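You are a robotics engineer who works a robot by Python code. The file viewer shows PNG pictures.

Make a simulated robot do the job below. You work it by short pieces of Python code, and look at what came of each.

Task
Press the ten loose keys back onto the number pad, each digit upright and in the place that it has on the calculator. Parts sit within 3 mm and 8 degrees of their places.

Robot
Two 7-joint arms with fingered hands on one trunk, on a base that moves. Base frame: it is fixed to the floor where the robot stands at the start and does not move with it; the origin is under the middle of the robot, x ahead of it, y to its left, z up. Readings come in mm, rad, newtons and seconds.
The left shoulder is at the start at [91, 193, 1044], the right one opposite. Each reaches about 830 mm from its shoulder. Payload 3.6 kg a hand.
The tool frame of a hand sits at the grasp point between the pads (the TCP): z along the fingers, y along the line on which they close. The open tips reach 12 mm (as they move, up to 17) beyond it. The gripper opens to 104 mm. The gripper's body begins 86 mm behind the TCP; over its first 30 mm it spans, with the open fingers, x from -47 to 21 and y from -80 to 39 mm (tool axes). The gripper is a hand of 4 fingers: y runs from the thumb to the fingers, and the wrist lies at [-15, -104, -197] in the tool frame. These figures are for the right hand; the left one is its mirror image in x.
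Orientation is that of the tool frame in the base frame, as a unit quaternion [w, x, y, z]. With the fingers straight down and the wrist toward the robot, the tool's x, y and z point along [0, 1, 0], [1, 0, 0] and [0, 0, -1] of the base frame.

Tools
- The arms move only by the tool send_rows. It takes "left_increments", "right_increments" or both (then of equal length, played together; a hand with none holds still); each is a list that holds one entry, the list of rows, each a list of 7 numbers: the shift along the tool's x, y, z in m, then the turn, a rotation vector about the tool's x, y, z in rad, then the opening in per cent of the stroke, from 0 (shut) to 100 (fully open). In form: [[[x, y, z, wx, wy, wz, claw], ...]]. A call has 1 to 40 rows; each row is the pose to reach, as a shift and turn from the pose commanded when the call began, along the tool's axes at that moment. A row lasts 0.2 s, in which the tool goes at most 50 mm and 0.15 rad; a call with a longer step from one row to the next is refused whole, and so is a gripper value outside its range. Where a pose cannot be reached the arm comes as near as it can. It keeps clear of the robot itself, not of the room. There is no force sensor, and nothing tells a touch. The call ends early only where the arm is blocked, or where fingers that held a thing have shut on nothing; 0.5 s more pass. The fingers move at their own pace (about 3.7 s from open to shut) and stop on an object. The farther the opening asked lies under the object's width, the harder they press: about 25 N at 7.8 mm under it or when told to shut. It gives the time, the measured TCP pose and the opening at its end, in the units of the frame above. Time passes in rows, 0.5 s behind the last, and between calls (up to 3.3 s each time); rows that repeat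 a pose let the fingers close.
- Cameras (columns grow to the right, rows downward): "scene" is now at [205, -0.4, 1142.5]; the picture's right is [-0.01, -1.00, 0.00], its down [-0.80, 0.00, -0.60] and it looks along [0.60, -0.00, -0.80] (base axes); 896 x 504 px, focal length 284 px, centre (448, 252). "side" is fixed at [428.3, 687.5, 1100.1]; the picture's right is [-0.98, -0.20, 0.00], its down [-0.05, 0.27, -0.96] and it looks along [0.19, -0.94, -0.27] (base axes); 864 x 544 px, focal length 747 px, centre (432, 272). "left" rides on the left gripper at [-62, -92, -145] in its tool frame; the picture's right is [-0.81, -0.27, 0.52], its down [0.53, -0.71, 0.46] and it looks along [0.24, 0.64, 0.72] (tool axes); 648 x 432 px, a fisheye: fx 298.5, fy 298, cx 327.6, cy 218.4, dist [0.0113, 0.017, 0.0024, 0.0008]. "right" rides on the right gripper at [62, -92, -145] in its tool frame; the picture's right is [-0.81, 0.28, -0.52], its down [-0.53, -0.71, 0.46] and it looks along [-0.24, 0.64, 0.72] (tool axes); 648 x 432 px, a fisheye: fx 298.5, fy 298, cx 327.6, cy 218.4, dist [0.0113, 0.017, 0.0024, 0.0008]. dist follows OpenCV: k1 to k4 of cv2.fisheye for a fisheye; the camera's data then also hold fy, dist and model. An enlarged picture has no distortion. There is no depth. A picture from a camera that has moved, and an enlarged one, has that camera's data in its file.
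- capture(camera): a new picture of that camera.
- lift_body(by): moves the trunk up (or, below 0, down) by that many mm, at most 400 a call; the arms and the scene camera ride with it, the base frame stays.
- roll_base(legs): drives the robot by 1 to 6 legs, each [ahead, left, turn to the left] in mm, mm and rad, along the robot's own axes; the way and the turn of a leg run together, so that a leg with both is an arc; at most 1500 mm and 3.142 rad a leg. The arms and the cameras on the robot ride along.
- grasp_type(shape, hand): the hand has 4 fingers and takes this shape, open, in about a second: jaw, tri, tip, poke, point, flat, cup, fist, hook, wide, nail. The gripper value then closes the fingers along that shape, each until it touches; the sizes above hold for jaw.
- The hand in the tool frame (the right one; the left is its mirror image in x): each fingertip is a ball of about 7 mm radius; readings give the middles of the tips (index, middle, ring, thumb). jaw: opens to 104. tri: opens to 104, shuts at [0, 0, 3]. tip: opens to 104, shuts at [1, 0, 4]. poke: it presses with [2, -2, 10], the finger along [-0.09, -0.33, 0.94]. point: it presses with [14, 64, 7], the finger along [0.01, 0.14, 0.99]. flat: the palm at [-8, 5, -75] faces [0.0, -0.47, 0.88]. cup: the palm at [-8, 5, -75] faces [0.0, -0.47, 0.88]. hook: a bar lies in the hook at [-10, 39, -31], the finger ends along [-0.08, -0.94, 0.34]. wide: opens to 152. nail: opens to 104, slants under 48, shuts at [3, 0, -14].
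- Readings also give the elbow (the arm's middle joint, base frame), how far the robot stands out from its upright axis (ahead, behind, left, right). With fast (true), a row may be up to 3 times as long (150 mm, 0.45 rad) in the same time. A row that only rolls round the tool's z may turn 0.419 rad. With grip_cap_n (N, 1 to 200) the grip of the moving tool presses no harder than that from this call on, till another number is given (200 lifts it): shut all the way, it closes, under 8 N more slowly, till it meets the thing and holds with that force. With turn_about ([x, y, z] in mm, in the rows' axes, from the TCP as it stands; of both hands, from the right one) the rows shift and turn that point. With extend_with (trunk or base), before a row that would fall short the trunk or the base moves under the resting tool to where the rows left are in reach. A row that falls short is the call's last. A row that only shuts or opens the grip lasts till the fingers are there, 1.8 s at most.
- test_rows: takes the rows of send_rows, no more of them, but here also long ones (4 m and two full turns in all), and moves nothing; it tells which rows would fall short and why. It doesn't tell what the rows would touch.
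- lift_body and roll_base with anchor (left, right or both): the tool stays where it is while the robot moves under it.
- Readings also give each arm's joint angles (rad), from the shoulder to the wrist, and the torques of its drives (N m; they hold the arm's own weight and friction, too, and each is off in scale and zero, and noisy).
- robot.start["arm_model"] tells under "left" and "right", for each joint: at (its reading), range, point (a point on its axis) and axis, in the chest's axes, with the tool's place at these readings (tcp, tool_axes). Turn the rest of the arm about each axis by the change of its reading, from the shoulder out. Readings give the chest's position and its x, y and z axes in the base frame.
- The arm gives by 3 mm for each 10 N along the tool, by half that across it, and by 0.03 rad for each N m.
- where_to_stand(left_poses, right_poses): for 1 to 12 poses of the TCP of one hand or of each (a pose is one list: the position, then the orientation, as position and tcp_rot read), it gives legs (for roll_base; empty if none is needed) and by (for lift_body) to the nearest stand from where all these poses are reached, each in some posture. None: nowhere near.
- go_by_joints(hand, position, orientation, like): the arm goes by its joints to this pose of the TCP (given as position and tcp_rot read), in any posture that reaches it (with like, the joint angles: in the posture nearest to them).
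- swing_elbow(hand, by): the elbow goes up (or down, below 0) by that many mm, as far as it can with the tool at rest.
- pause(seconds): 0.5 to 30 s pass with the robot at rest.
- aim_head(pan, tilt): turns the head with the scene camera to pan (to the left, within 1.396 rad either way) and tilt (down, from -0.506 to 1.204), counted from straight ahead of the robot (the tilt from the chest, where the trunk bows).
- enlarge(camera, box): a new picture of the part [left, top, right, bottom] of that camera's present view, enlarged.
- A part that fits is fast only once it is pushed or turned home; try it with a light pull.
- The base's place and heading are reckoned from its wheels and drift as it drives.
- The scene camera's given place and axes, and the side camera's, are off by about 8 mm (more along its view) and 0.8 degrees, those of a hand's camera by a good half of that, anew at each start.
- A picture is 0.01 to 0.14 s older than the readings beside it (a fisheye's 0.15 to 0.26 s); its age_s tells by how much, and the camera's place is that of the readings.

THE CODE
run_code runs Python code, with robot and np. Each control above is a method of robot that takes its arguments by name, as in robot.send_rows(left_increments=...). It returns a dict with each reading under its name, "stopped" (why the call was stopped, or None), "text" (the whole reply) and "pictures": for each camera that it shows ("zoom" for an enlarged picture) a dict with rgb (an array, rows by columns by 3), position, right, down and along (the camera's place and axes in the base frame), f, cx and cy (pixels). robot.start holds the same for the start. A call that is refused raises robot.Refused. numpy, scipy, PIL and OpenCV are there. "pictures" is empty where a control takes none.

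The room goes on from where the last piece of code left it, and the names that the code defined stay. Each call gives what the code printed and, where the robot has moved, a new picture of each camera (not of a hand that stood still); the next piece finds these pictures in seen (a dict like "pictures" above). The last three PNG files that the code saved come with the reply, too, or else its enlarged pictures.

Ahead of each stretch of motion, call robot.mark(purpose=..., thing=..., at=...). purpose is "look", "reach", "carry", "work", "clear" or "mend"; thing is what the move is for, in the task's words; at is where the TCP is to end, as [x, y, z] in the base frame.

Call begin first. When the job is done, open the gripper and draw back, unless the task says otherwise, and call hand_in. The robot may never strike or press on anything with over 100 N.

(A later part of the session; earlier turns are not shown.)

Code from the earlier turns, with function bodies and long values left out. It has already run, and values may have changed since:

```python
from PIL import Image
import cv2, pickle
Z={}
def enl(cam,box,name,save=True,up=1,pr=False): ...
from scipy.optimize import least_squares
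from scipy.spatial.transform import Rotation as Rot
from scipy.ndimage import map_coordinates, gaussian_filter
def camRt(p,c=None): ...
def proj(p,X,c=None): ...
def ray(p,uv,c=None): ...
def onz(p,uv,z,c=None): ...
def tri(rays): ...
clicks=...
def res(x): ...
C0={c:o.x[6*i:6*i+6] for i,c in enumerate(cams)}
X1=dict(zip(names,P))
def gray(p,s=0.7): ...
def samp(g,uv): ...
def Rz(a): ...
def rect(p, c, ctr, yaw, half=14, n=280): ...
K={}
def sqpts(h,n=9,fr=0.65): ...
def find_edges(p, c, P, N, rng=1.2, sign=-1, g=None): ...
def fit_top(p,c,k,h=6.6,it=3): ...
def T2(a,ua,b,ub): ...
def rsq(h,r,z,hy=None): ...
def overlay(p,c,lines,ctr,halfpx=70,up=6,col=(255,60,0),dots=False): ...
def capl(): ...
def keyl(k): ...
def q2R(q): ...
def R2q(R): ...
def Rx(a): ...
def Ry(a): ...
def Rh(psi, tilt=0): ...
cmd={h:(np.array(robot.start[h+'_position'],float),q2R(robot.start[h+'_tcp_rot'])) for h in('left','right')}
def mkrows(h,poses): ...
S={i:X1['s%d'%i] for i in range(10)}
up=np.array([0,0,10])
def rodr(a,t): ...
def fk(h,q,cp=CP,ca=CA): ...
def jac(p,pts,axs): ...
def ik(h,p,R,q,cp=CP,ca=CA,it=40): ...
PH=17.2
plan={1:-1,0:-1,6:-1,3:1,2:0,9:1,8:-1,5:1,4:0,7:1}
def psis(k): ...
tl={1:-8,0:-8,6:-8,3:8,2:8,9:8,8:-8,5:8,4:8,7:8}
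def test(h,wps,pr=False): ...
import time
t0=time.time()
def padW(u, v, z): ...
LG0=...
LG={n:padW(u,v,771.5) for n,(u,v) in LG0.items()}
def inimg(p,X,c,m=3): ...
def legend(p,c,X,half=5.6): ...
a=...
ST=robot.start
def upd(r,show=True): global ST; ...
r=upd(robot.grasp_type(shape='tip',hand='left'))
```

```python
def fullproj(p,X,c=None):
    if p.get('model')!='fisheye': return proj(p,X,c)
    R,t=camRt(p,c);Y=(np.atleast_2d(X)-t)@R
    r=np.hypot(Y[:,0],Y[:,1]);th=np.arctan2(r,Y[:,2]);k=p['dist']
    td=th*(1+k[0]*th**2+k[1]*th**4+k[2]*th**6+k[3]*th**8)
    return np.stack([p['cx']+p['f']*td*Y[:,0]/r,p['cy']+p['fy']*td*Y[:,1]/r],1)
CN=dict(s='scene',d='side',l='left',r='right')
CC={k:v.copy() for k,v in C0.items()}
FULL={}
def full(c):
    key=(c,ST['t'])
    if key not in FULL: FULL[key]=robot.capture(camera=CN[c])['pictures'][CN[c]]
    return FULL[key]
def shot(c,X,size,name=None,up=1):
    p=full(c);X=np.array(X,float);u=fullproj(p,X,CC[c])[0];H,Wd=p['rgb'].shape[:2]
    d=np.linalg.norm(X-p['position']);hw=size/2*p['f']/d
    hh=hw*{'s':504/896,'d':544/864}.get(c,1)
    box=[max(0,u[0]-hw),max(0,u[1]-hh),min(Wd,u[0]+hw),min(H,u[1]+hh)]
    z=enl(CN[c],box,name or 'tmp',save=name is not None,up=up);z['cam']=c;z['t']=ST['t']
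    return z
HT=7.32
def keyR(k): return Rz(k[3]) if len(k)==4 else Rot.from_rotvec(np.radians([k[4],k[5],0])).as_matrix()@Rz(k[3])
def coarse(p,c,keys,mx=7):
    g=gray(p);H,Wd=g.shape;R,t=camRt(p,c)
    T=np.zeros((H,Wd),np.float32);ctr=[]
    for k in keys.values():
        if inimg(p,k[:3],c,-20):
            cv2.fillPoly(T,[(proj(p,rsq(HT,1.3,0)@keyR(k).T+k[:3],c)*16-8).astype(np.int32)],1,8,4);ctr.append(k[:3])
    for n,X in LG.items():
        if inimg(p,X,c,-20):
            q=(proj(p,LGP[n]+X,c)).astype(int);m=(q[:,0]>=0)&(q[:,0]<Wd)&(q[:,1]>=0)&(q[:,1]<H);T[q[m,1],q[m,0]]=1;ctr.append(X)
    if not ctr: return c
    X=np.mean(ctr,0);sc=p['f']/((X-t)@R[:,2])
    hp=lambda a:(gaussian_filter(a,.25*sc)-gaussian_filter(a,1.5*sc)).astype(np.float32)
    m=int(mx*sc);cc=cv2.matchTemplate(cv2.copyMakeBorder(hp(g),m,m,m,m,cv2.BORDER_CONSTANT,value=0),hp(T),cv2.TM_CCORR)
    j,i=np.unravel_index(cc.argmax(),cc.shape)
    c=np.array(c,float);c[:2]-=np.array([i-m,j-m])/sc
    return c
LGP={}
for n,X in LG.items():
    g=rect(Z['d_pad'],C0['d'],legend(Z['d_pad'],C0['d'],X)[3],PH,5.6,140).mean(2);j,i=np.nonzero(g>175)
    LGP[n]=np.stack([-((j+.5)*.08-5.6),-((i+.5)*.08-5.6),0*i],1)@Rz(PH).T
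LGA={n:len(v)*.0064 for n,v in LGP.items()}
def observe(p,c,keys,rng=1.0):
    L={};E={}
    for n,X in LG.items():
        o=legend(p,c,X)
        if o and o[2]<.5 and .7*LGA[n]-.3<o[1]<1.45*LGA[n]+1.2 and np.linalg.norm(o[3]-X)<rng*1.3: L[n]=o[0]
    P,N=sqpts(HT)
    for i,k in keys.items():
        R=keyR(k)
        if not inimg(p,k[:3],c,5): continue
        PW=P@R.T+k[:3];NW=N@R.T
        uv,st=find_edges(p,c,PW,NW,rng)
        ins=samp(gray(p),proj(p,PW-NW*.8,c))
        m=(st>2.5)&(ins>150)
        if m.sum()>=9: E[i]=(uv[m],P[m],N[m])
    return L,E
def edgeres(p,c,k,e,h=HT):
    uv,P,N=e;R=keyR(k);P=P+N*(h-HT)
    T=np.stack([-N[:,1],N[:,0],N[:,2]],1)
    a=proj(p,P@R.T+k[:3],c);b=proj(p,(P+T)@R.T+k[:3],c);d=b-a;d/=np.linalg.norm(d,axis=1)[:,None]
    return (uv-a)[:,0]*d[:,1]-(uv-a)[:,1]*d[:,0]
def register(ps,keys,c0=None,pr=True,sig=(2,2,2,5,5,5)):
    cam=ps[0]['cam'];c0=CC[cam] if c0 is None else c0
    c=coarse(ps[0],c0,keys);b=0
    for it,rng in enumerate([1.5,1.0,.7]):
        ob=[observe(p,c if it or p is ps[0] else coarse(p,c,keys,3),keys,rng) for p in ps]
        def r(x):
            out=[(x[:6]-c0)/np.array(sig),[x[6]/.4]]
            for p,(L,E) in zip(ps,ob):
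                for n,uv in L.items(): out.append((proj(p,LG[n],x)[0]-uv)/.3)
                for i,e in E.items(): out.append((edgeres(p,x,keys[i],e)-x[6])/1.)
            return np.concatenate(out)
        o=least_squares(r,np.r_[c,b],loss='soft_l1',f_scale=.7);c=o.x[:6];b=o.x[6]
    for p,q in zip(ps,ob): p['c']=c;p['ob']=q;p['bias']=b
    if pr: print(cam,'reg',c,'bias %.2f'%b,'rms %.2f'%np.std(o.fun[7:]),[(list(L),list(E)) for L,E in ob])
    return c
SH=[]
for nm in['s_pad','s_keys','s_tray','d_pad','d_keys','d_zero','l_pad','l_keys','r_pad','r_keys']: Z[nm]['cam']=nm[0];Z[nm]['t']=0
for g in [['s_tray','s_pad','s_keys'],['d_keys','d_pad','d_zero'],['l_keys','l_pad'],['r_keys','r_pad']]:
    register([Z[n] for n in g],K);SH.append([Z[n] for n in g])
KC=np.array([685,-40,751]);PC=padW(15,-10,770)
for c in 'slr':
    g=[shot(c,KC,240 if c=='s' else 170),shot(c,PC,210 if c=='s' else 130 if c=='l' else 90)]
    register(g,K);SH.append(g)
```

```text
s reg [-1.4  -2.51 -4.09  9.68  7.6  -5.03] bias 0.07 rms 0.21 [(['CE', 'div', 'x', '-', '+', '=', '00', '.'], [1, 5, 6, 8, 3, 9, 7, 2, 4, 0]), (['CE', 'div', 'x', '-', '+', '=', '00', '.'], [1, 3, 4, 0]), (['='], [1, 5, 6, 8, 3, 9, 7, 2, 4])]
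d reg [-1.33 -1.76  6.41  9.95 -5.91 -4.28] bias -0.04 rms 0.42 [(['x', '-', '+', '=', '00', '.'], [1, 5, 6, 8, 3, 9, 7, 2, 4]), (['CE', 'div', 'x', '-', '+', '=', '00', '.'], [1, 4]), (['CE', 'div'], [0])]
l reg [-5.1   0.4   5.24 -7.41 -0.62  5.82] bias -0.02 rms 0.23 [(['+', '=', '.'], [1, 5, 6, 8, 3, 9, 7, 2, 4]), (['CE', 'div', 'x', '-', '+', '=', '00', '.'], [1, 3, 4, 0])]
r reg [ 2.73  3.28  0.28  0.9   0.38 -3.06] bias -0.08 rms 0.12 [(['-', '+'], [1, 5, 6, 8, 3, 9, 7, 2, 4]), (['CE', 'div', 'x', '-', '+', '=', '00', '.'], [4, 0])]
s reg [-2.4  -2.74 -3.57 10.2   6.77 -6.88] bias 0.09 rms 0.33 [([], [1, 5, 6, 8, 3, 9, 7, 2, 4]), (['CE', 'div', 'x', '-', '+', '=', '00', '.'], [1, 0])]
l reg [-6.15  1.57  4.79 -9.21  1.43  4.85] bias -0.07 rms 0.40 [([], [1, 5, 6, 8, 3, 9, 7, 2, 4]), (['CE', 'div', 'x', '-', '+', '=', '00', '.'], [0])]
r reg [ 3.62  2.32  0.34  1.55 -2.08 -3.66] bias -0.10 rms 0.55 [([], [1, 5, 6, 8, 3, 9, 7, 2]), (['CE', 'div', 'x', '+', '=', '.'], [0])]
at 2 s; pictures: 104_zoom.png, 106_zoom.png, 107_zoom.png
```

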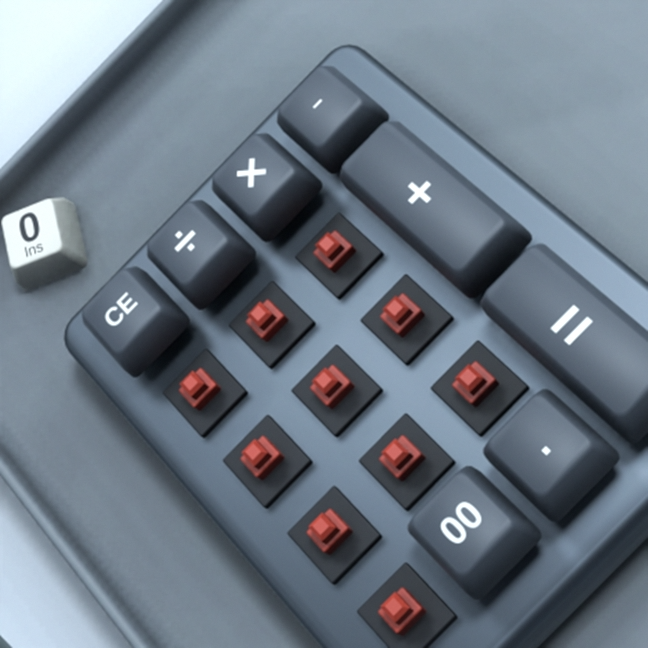

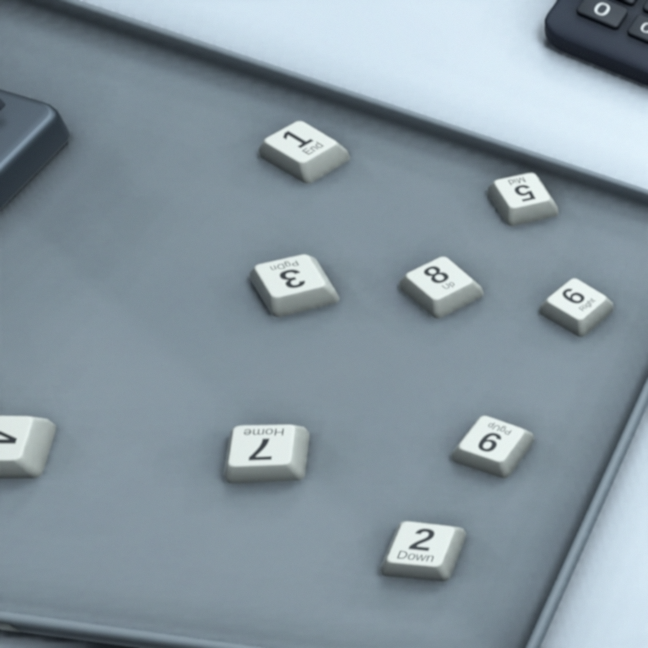

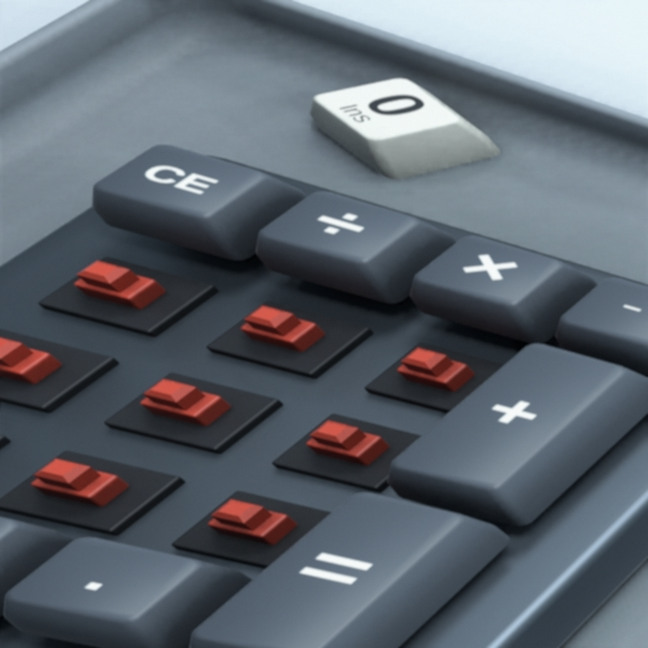

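```python
CUR=dict(p=np.array([558.5,103.75,990.9]),psi=-0.12,tilt=0.,g=100.)
cmd['left']=(CUR['p'].copy(),Rh(CUR['psi'],0))
LOG=[]
def send(states,show=True,**kw):
    poses=[(np.array(s[:3],float),Rh(s[3],s[4]),s[5]) for s in states]
    r=robot.send_rows(left_increments=[mkrows('left',poses)],**kw)
    s=states[-1];CUR.update(p=np.array(s[:3],float),psi=s[3],tilt=s[4],g=s[5]);cmd['left']=poses[-1][:2]
    upd(r,show)
    e=np.array(ST['left_position'])-CUR['p'];er=np.degrees(Rot.from_matrix(q2R(ST['left_tcp_rot'])@cmd['left'][1].T).as_rotvec())
    if show: print('  rows',len(states),'cmd',np.array(s),'err',e,er)
    LOG.append((np.array(s),{k:v for k,v in ST.items() if k not in('pictures','arm_model')}))
    return r
def cur(): return np.r_[CUR['p'],CUR['psi'],CUR['tilt'],CUR['g']]
def ease(n,ramp=.3):
    t=(np.arange(400)+.5)/400;v=np.minimum(1,np.minimum(t,1-t)/ramp);v=np.sin(v*np.pi/2);s=np.r_[0,np.cumsum(v)];s/=s[-1]
    return np.interp(np.arange(1,n+1)/n,np.arange(401)/400,s)
def smooth(x,a,b): x=np.clip((x-a)/(b-a),0,1);return x*x*(3-2*x)
def arc(end,h0=0,h1=0,start=None,v=38,w=7.8,nmin=3,g=None):
    # a flowing way: leaves straight up by h0, comes straight down by h1, turning on the way
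    a=cur() if start is None else np.array(start,float);b=np.array(end,float);u=np.linspace(0,1,300)[:,None]
    from math import comb
    z=np.array([0,0,1.]);cp=[a[:3],a[:3]+z*h0*.6,a[:3]+z*h0,b[:3]+z*h1,b[:3]+z*h1*.6,b[:3]]
    P=sum(comb(5,i)*u**i*(1-u)**(5-i)*cp[i] for i in range(6))
    f=smooth(u,.12 if h0 else 0,.92 if h1 else 1);A=a[3:5]+(b[3:5]-a[3:5])*f
    d=np.maximum(np.linalg.norm(np.diff(P,axis=0),axis=1)/v,np.linalg.norm(np.diff(A,axis=0),axis=1)/w)+1e-9
    L=np.r_[0,np.cumsum(d)];n=max(nmin,int(np.ceil(L[-1]))+3)
    s=ease(n,min(.5,3.5/n))*L[-1];Q=np.hstack([P,A])
    return [np.r_[[np.interp(x,L,Q[:,j]) for j in range(5)],b[5]] for x in s]
def line(end,n,start=None):
    a=cur() if start is None else np.array(start,float);b=np.array(end,float)
    return [np.r_[(a+(b-a)*s)[:5],b[5]] for s in ease(n,.5)]
k=1;a,b=psis(k)
tgt=np.r_[K[k][:2]-[1,0],778,a,-8,24]
robot.mark(purpose='reach',thing='key 1',at=[733,30,756])
rows=arc(tgt,0,80,v=28,nmin=14)
r=send(rows);print(r['text'])
T=np.array(ST['left_position'])
gs=[shot('s',KC,240),shot('s',PC,210),shot('s',T,200,'a',2)];register(gs,K);SH.append(gs)
gl=[shot('l',T-[0,0,25],190),shot('l',T-[0,0,12],70,'b',2),shot('l',PC,110),shot('l',KC,150)];register(gl,K);SH.append(gl)
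gd=[shot('d',T,150,'c',2)];register(gd,K);SH.append(gd)
```

```text
t 5.8 stopped None pos [732.8, 28.7, 777.7] gap 23.8 tips [0.2, 20.3, 3.8] [-0.2, -19.3, 2.8] chest [180.1, -70.6, 1055.8]
  rows 14 cmd [733.25  29.76 778.    -1.78  -8.    24.  ] err [-0.45 -1.06 -0.3 ] [-0.04  0.05 -0.01]
t: 5.8
left_position: [732.8, 28.7, 777.7]
left_tcp_rot: [0.05, 0.716, 0.694, 0.048]
left_finger_gap: 23.8
left_shape: tip
left_fingertips: [[0.2, 20.3, 3.8], [8.6, -4.5, -46.1], [24.6, -7.2, -55.1], [-0.2, -19.3, 2.8]]
left_joint angles: [1.712, 0.639, -1.21, 1.792, 0.532, -1.306, 1.077]
left_joint torques: [14.88, 1.49, 8.11, 2.19, -0.46, 0.65, 0.09]
left_elbow: [439.9, 285.0, 931.3]
right_position: [627.9, -286.2, 1033.1]
right_tcp_rot: [0.0, 0.708, 0.707, -0.001]
right_finger_gap: 103.8
right_shape: jaw
right_fingertips: [[6.4, 58.0, 2.9], [-11.3, 59.7, 3.8], [-27.9, 58.5, -0.6], [-0.7, -59.2, 2.0]]
right_joint angles: [2.049, 0.852, -0.714, 1.983, -1.962, 1.934, -2.302]
right_joint torques: [11.07, 1.33, 5.51, -0.22, -0.41, -0.57, 0.04]
right_elbow: [414.7, -489.5, 1034.3]
left joints allow a turn about the tool's z of: [2.443, -2.443]
trunk travel left (down, up): [-272.0, 264.0]
robot x, y, heading: [105.8, -72.6, -0.003]
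stands out: [667.0, 289.0, 429.0, 493.0]
chest position: [180.1, -70.6, 1055.8]
chest axes: [[0.8127, -0.0016, -0.5827], [0.002, 1.0, 0.0001], [0.5827, -0.0012, 0.8127]]
head pan, tilt: [-0.005, 0.922]
s reg [-2.31 -2.86 -3.61  9.92  6.76 -6.93] bias 0.11 rms 0.37 [([], [1, 5, 6, 8, 3, 9, 7, 2, 4]), (['CE', 'div', 'x', '-', '+', '=', '00', '.'], [1, 0]), (['x', '-'], [1, 5, 8, 3])]
l reg [ -6.54   1.25   5.57 -13.6   -0.91   4.59] bias 0.03 rms 0.39 [(['div', 'x', '-', '+'], [1, 5, 6, 8, 3, 0]), ([], [1]), (['CE', 'div', 'x', '-', '+'], [0]), (['-', '+', '=', '00', '.'], [1, 5, 6, 8, 3, 9, 7, 2, 4])]
d reg [-1.21 -1.47  6.7  10.24 -6.22 -4.28] bias 0.00 rms 0.29 [(['-', '+'], [1, 5, 6, 8, 3])]
at 6 s; pictures: scene, left, side, a.png, b.png, c.png
```

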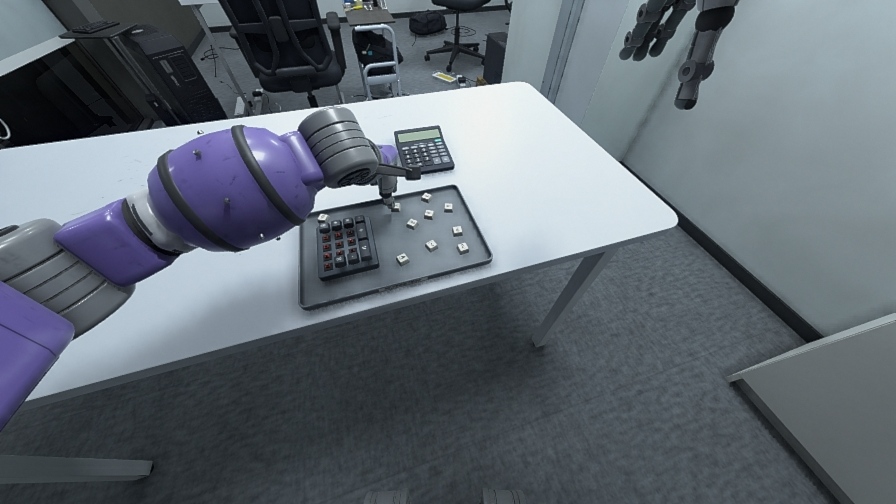

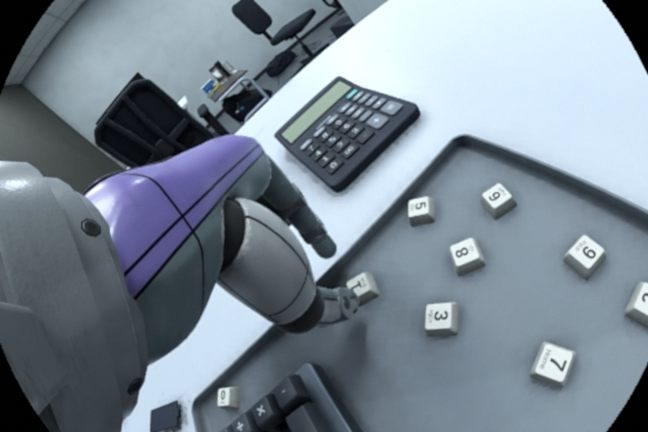

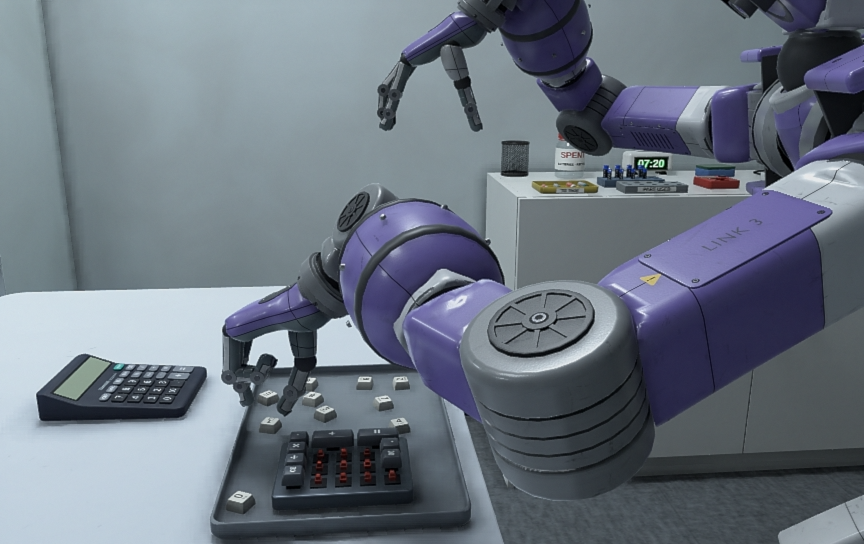

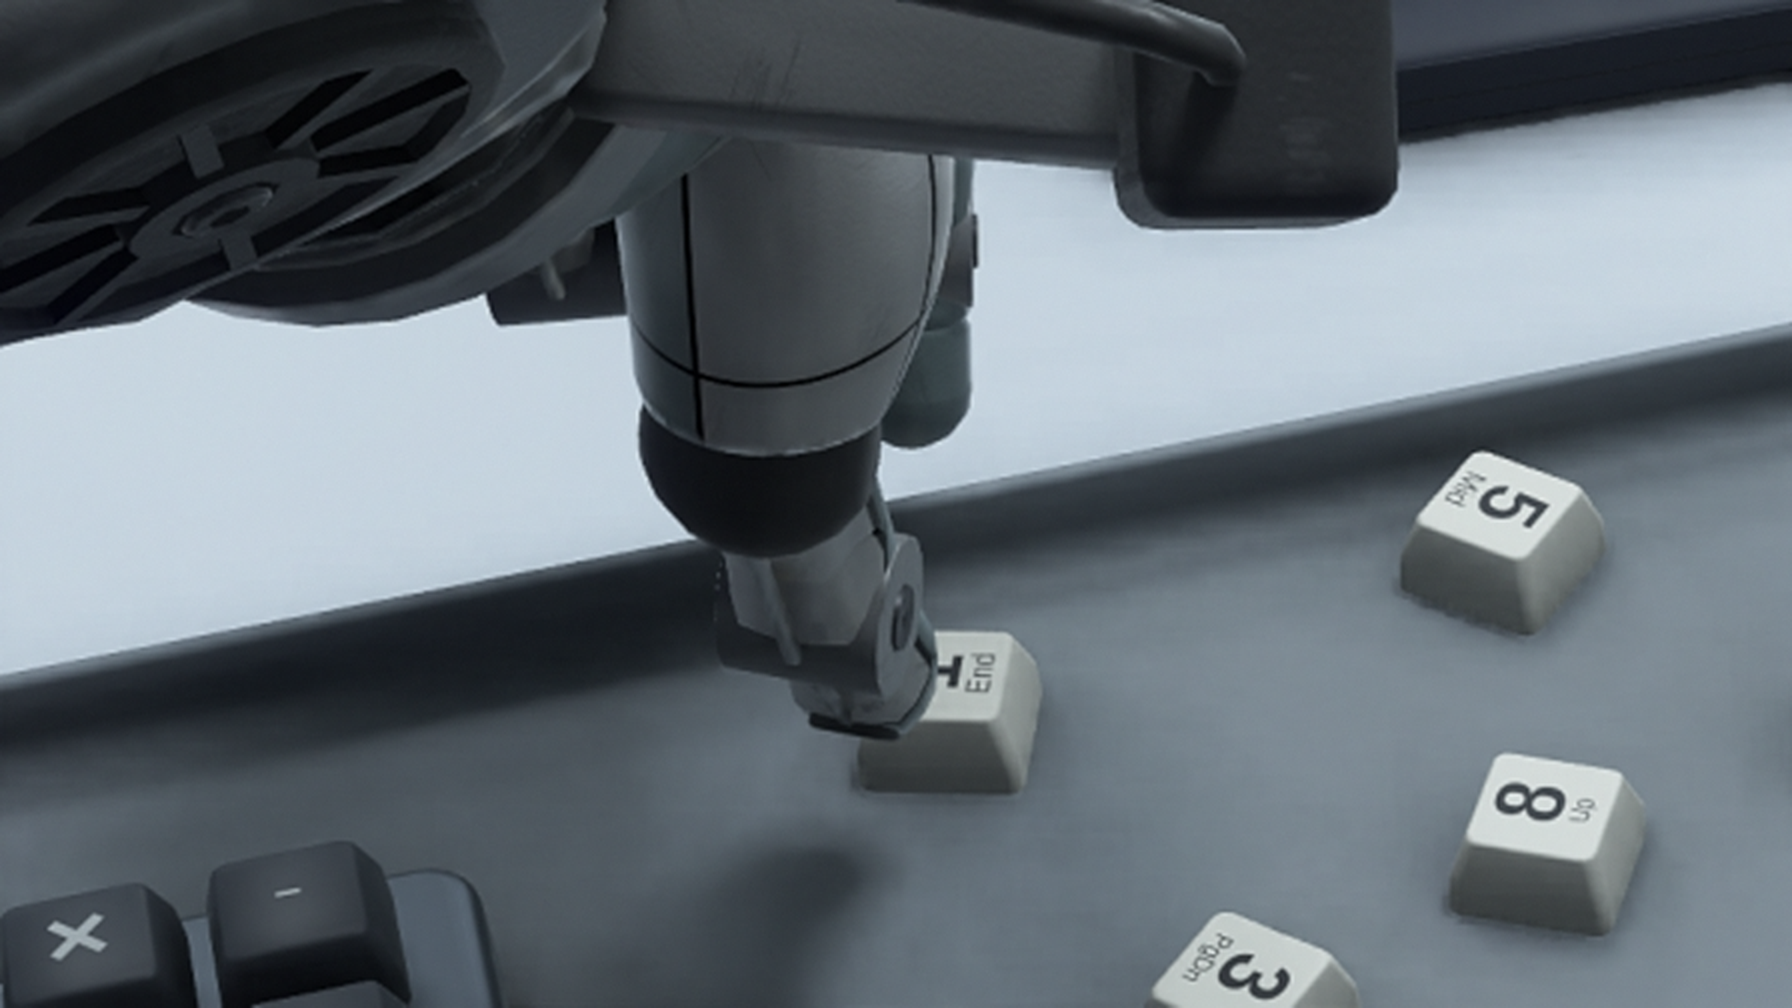

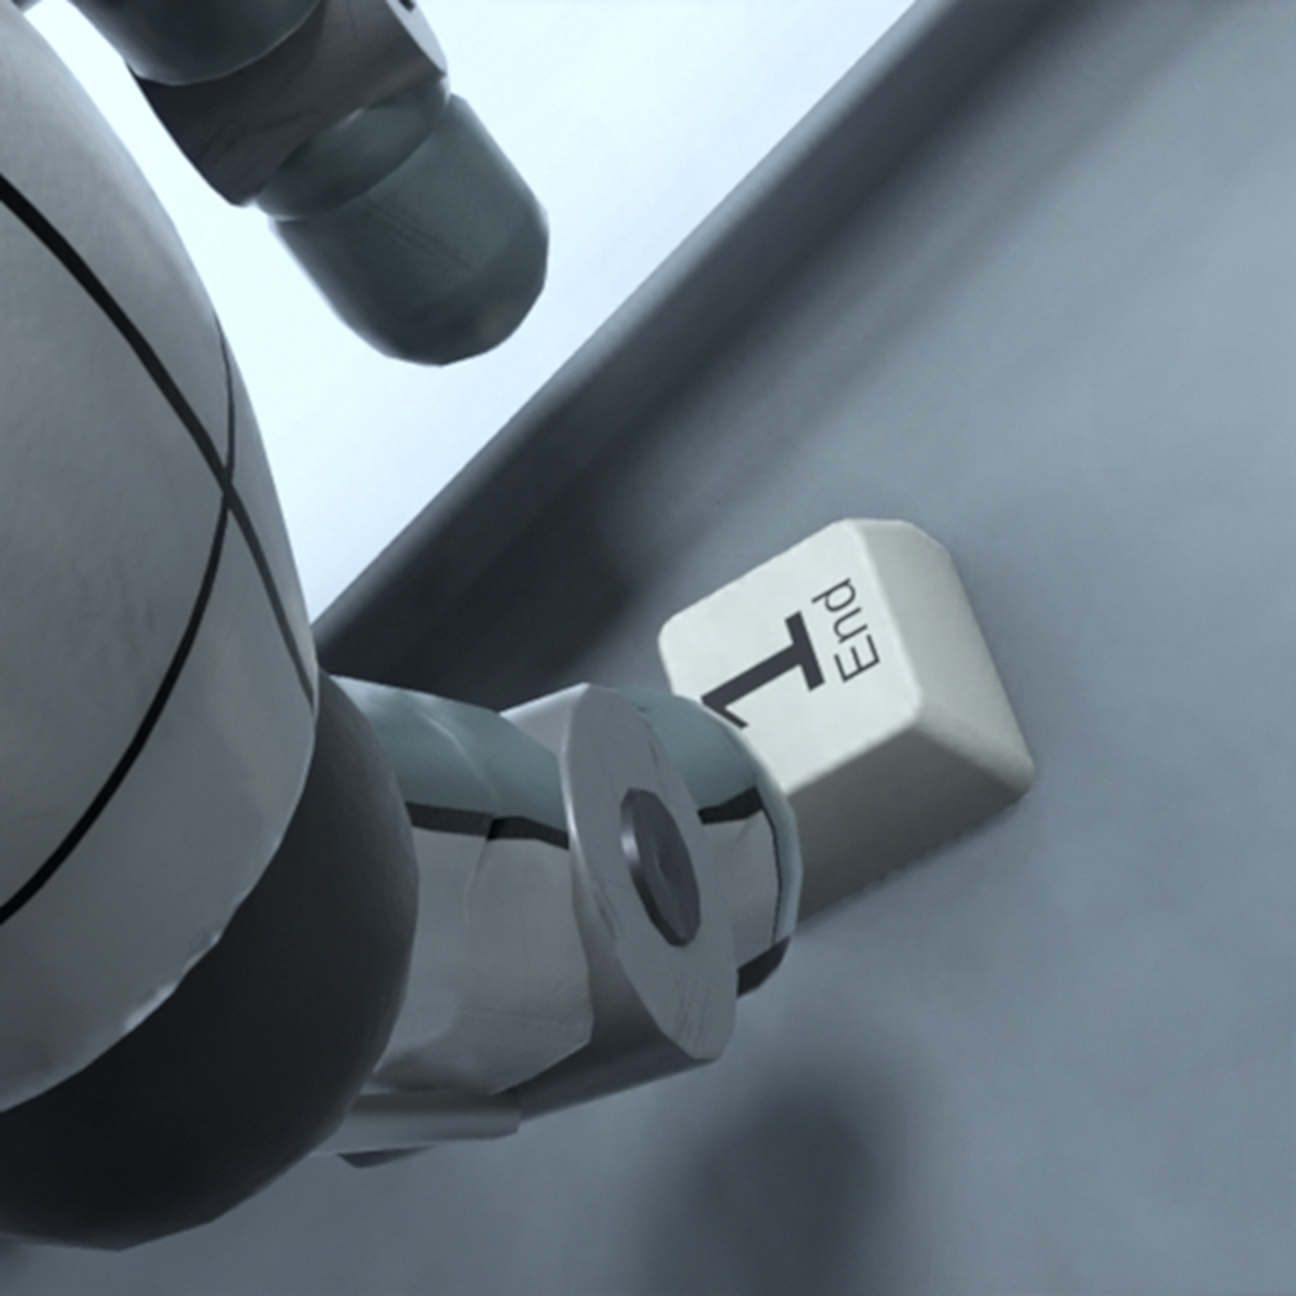

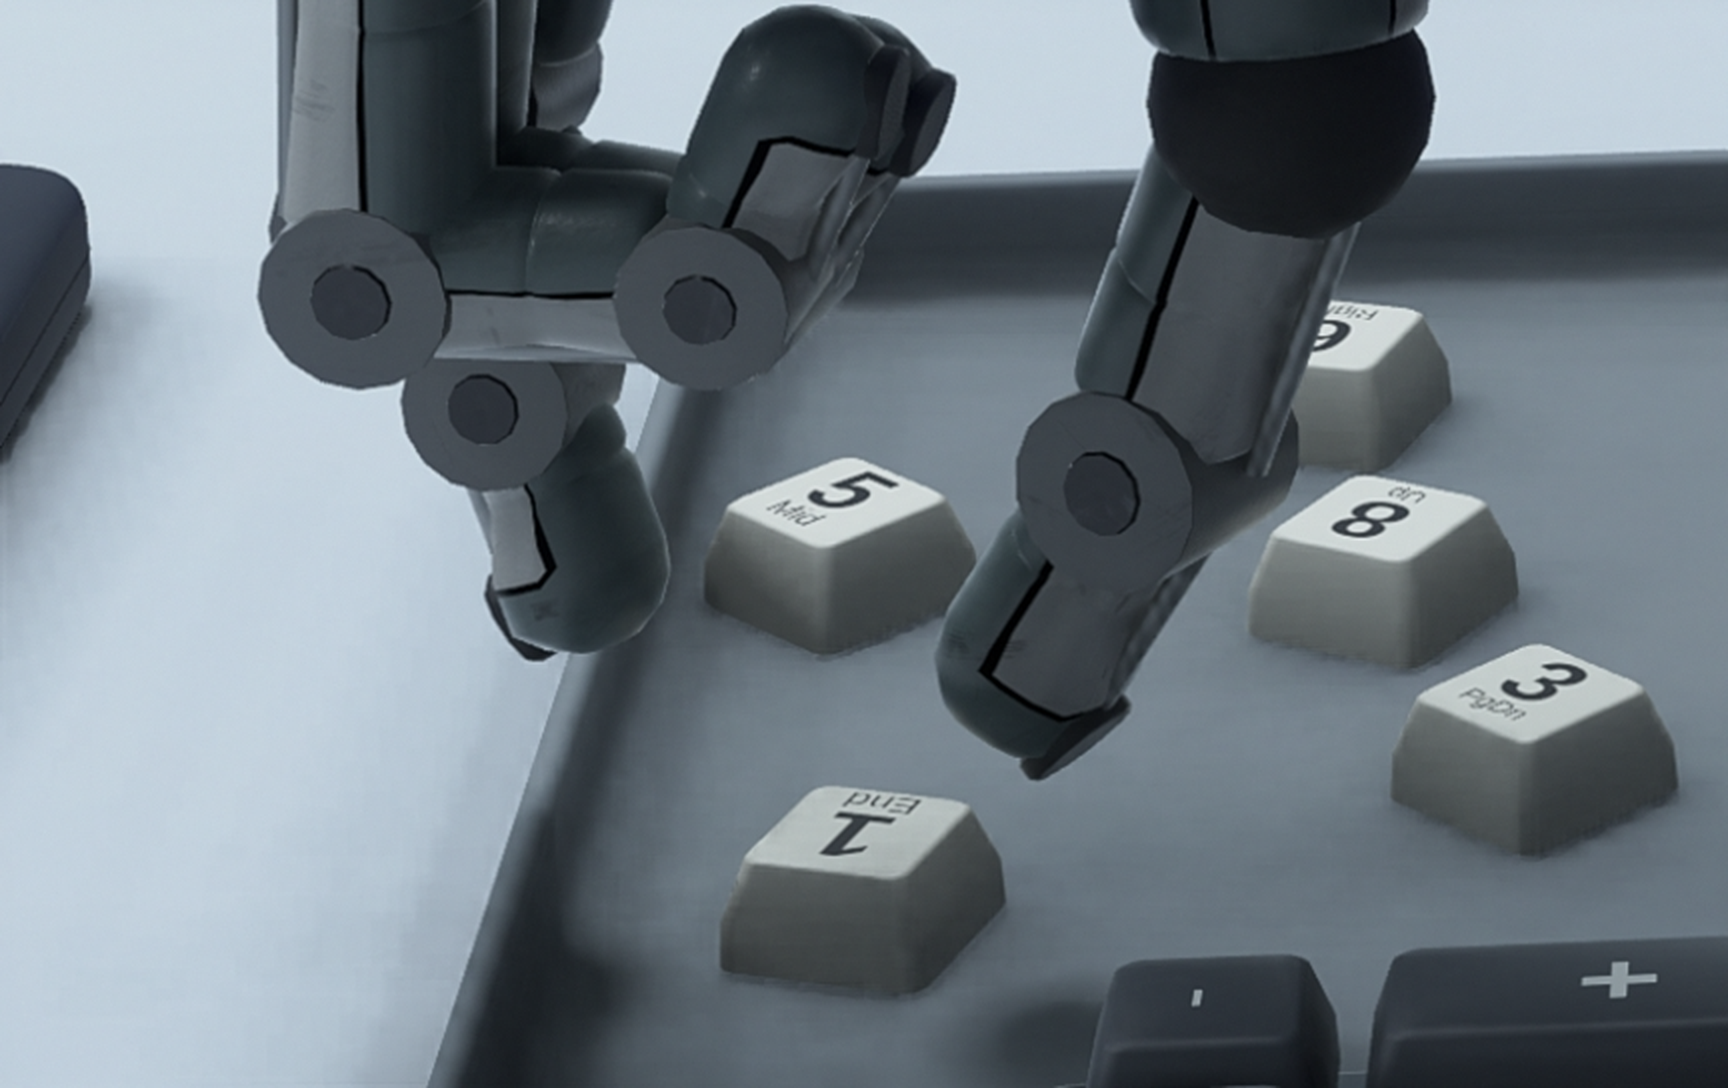

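```python
LN=list(LG);KN=list(range(10))
def bundle(SH):
    n=len(SH)
    def unpack(x):
        Kk={i:np.r_[x[3*j:3*j+2],x[30],x[3*j+2]] for j,i in enumerate(KN)}
        L={nm:np.r_[x[31+2*j:33+2*j],x[47]] for j,nm in enumerate(LN)}
        C={c:x[48+6*j:54+6*j] for j,c in enumerate('sdlr')}
        return Kk,L,C,x[72:75],x[75],x[76:].reshape(n,7)
    def camc(g,C,base,d):
        p=g[0];c=C[p['cam']]+d[:6]
        if p['t']>0 and p['cam']!='d':
            R,t=camRt(p);w=np.array([0,0,base[2]*1e-3])
            c=c+np.r_[R.T@(np.r_[base[:2],0]+np.cross(w,t-[105,-72,0])),R.T@w*1e3]
        return c
    def r(x):
        Kk,L,C,base,h,D=unpack(x);out=[]
        for c in 'sdlr': out.append(C[c]/((1 if c in'sd' else .6)*np.array([4,4,7,8,8,8])))
        out.append(base/np.array([2,2,4]))
        for g,d in zip(SH,D):
            out.append(d/np.array([.3,.3,.3,1,1,1,.3])*(np.r_[[30]*6,1] if g[0]['cam']=='d' else 1))
        pri=np.concatenate(out);out=[]
        for g,d in zip(SH,D):
            c=camc(g,C,base,d)
            for p in g:
                for nm,uv in p['ob'][0].items(): out.append((proj(p,L[nm],c)[0]-uv)/.25)
                for i,e in p['ob'][1].items(): out.append((edgeres(p,c,Kk[i],e,h)-d[6])/.8)
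        o=np.concatenate(out);o=np.sign(o)*np.sqrt(np.log1p((o/.8)**2))*.8
        return np.r_[pri,o]
    x0=np.r_[np.concatenate([K[i][[0,1,3]] for i in KN]),K[1][2],np.concatenate([LG[nm][:2] for nm in LN]),LG['x'][2],np.concatenate([CC[c] for c in'sdlr']),0,0,0,HT,np.zeros(7*n)]
    o=least_squares(r,x0,max_nfev=25,x_scale='jac')
    Kk,L,C,base,h,D=unpack(o.x)
    for g,d in zip(SH,D):
        for p in g: p['c']=camc(g,C,base,d)
    return Kk,L,C,base,h,D,o
CC['l']=np.array([-5.5,1,5.3,-9,0,5.]);CC['d']=SH[1][0]['c'];CC['r']=SH[3][0]['c']
_cam=camRt
def camRt(p,c=None):
    key=None if c is None else tuple(c)
    if p.get('_k',0)!=key or '_v' not in p: p['_k']=key;p['_v']=_cam(p,c)
    return p['_v']
t0=time.time()
Kk,L,C,base,h,D,o=bundle(SH);print(time.time()-t0,o.cost,len(o.fun))
print(C,base,h);print(D)
for i in KN: print(i,Kk[i],Kk[i]-K[i])
for nm in LN: print(nm,L[nm],L[nm]-LG[nm])
```

```text
27.55592966079712 117.21668436110838 4500
{'s': array([-1.85, -1.19, -4.57, 10.16,  8.14, -1.74]), 'd': array([-2.57, -2.36,  5.89,  9.46, -1.41, -3.39]), 'l': array([-4.84,  1.44,  3.72, -7.38,  0.75,  9.54]), 'r': array([ 2.32,  6.09, -0.82,  0.83,  0.76,  2.21])} [-0.46  0.07  1.49] 7.267967136941594
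[[ 0.06  0.13 -0.49 -0.35  0.26  0.23 -0.04]
 [ 0.    0.    0.   -0.    0.01 -0.   -0.19]
 [ 0.03 -0.34  0.1   1.   -0.98  0.13 -0.12]
 [-0.34 -0.05  0.23 -0.18 -0.23 -0.61 -0.18]
 [-0.07 -0.01  0.28  0.41 -0.09 -0.15 -0.03]
 [ 0.13  0.04 -0.2   0.02  0.99  0.83 -0.21]
 [ 0.38  0.15 -0.24  0.21  0.26  0.71 -0.24]
 [-0.   -0.13  0.2   0.1  -0.05 -0.1  -0.03]
 [-0.23  0.33  0.12 -1.34  0.03 -0.54 -0.12]
 [-0.   -0.   -0.    0.   -0.01  0.   -0.14]]
0 [700.34 166.04 751.66 -10.24] [-1.03 -0.66  0.27 -0.21]
1 [732.31  28.98 751.66  87.89] [-1.94 -0.77  0.3  -0.33]
2 [ 626.13 -102.24  751.66   22.36] [-2.52 -0.26  0.24 -0.26]
3 [ 686.01   -7.77  751.66 -118.53] [-2.07 -0.6   0.27 -0.36]
4 [602.16   3.59 751.66 -56.54] [-1.95 -0.28  0.3  -0.27]
5 [ 760.81  -32.42  751.66 -118.36] [-2.34 -0.85  0.27 -0.35]
6 [730.82 -77.53 751.66  87.73] [-2.59 -0.66  0.25 -0.27]
7 [ 632.45  -45.85  751.66 -143.6 ] [-2.22 -0.36  0.27 -0.26]
8 [711.33 -39.22 751.66  77.  ] [-2.39 -0.65  0.33 -0.39]
9 [ 667.51  -93.56  751.66 -170.98] [-2.61 -0.41  0.31 -0.29]
CE [659.61 147.61 771.76] [-1.44 -0.42  0.25]
div [666.19 127.6  771.76] [-1.49 -0.44  0.19]
x [672.34 107.41 771.76] [-1.59 -0.5   0.19]
- [678.66  87.27 771.76] [-1.75 -0.55  0.32]
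+ [648.15  77.97 771.76] [-1.73 -0.52  0.29]
= [608.23  65.83 771.76] [-1.75 -0.44  0.28]
00 [584.97 102.85 771.76] [-1.57 -0.34  0.25]
. [589.38  82.18 771.76] [-1.64 -0.38  0.23]
at 6 s; pictures: none, as the robot has not moved
```

```python
K.update(Kk);LG.update(L);CC.update(C);HT0=HT
CD=SH[1][0]['c'].copy()
SS={}
for i in range(10):
    n='s%d'%i;SS[i],e=tri([ray(Z[im],np.array(c[n])/2,Z[im]['c']) for im,c in clicks.items() if n in c])
GRID={7:(1,1),8:(1,0),9:(1,-1),4:(0,1),5:(0,0),6:(0,-1),1:(-1,1),2:(-1,0),3:(-1,-1),0:(-2,1)}
def grid(x,i): return np.r_[x[:2],x[4]]+Rz(x[2])@np.r_[GRID[i],0]*x[3]
o=least_squares(lambda x:np.concatenate([grid(x,i)-SS[i] for i in GRID]),[625,115,17,21,765.7]);print(o.x,np.std(o.fun));G=o.x
S={i:grid(G,i) for i in GRID};PH=G[2]
def padW(u,v,z): return np.r_[(S[5]+Rz(PH)@np.array([u,v,0]))[:2],z]
def toPad(X): d=(np.array(X[:3])-S[5])@Rz(PH);return np.r_[d[:2],X[2]]
for n in LG: print(n,toPad(LG[n]))
def steml(i): return [L@Rz(PH).T+S[i] for L in [rsq(1.3,.01,0),rsq(2,.01,-1.1),rsq(2,.01,-3.7),rsq(7,.01,-7.5)]]
lp=SH[5][1]
a=[overlay(p,p['c'],steml(i),S[i]-[0,0,4],h,u) for p,i,h,u in [(Z['d_pad'],1,60,6),(Z['d_pad'],9,60,6),(lp,1,60,6),(lp,9,60,6),(SH[4][1],1,45,8),(SH[4][1],9,45,8)]]
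Image.fromarray(np.vstack([np.hstack(a[0::2]),np.hstack(a[1::2])])).save('ov.png')
def circ(p,c,X,r):
    R,t=camRt(p,c);d=X-t;d/=np.linalg.norm(d);a=np.cross(d,[0,0,1]);a/=np.linalg.norm(a);b=np.cross(d,a)
    th=np.linspace(0,2*np.pi,49)[:,None];return X+r*(np.cos(th)*a+np.sin(th)*b)
def tipsW(T,R): f=np.array(ST['left_fingertips']);return T+R@f[0],T+R@f[3]
T=np.array(ST['left_position']);R=q2R(ST['left_tcp_rot'])
Rc,tc=_cam(gl[0]);HC_R=R.T@Rc;HC_t=R.T@(tc-T);print(HC_R,HC_t)
def handW(p):
    # true tool pose in the map from the registered hand camera
    R1,t1=_cam(p,p['c']);R0,t0=_cam(p,CC['l']);D=R1@R0.T
    return t1+D@(np.array(ST['left_position'])-t0),D@q2R(ST['left_tcp_rot'])
TW,RW=handW(gl[0]);print(TW,T)
I,Tb=tipsW(TW,RW);print(I,Tb)
gr=[shot('r',KC,170),shot('r',T-[0,0,10],70)];register(gr,K)
a=[overlay(p,p['c'],[circ(p,p['c'],I,7),circ(p,p['c'],Tb,7.9)],T-[0,0,5],h,u) for p,h,u in [(gd[0],225,4),(gl[1],300,3),(gs[2],150,6),(gr[1],300,3)]]
Image.fromarray(np.vstack([np.hstack(a[:2]),np.hstack(a[2:])])).save('ov2.png')
```

```text
[625.08 115.07  16.99  21.08 765.73] 0.04653358397887596
CE [ 42.53  21.04 771.76]
div [ 42.97  -0.02 771.76]
x [ 42.96 -21.14 771.76]
- [ 43.12 -42.25 771.76]
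+ [ 11.23 -42.22 771.76]
= [-30.5  -42.17 771.76]
00 [-41.93   0.03 771.76]
. [-43.75 -21.03 771.76]
[[-0.81  0.53  0.25]
 [-0.28 -0.71  0.64]
 [ 0.52  0.45  0.73]] [ -62.15  -90.65 -144.79]
[731.95  30.2  777.46] [732.8  28.7 777.7]
[752.57  29.81 776.49] [713.21  30.53 772.04]
r reg [ 1.78  5.87 -1.52  1.62  0.83  1.73] bias -0.05 rms 0.18 [([], [1, 5, 6, 8, 3, 9, 7, 2]), ([], [1])]
at 6 s; pictures: none, as the robot has not moved
```

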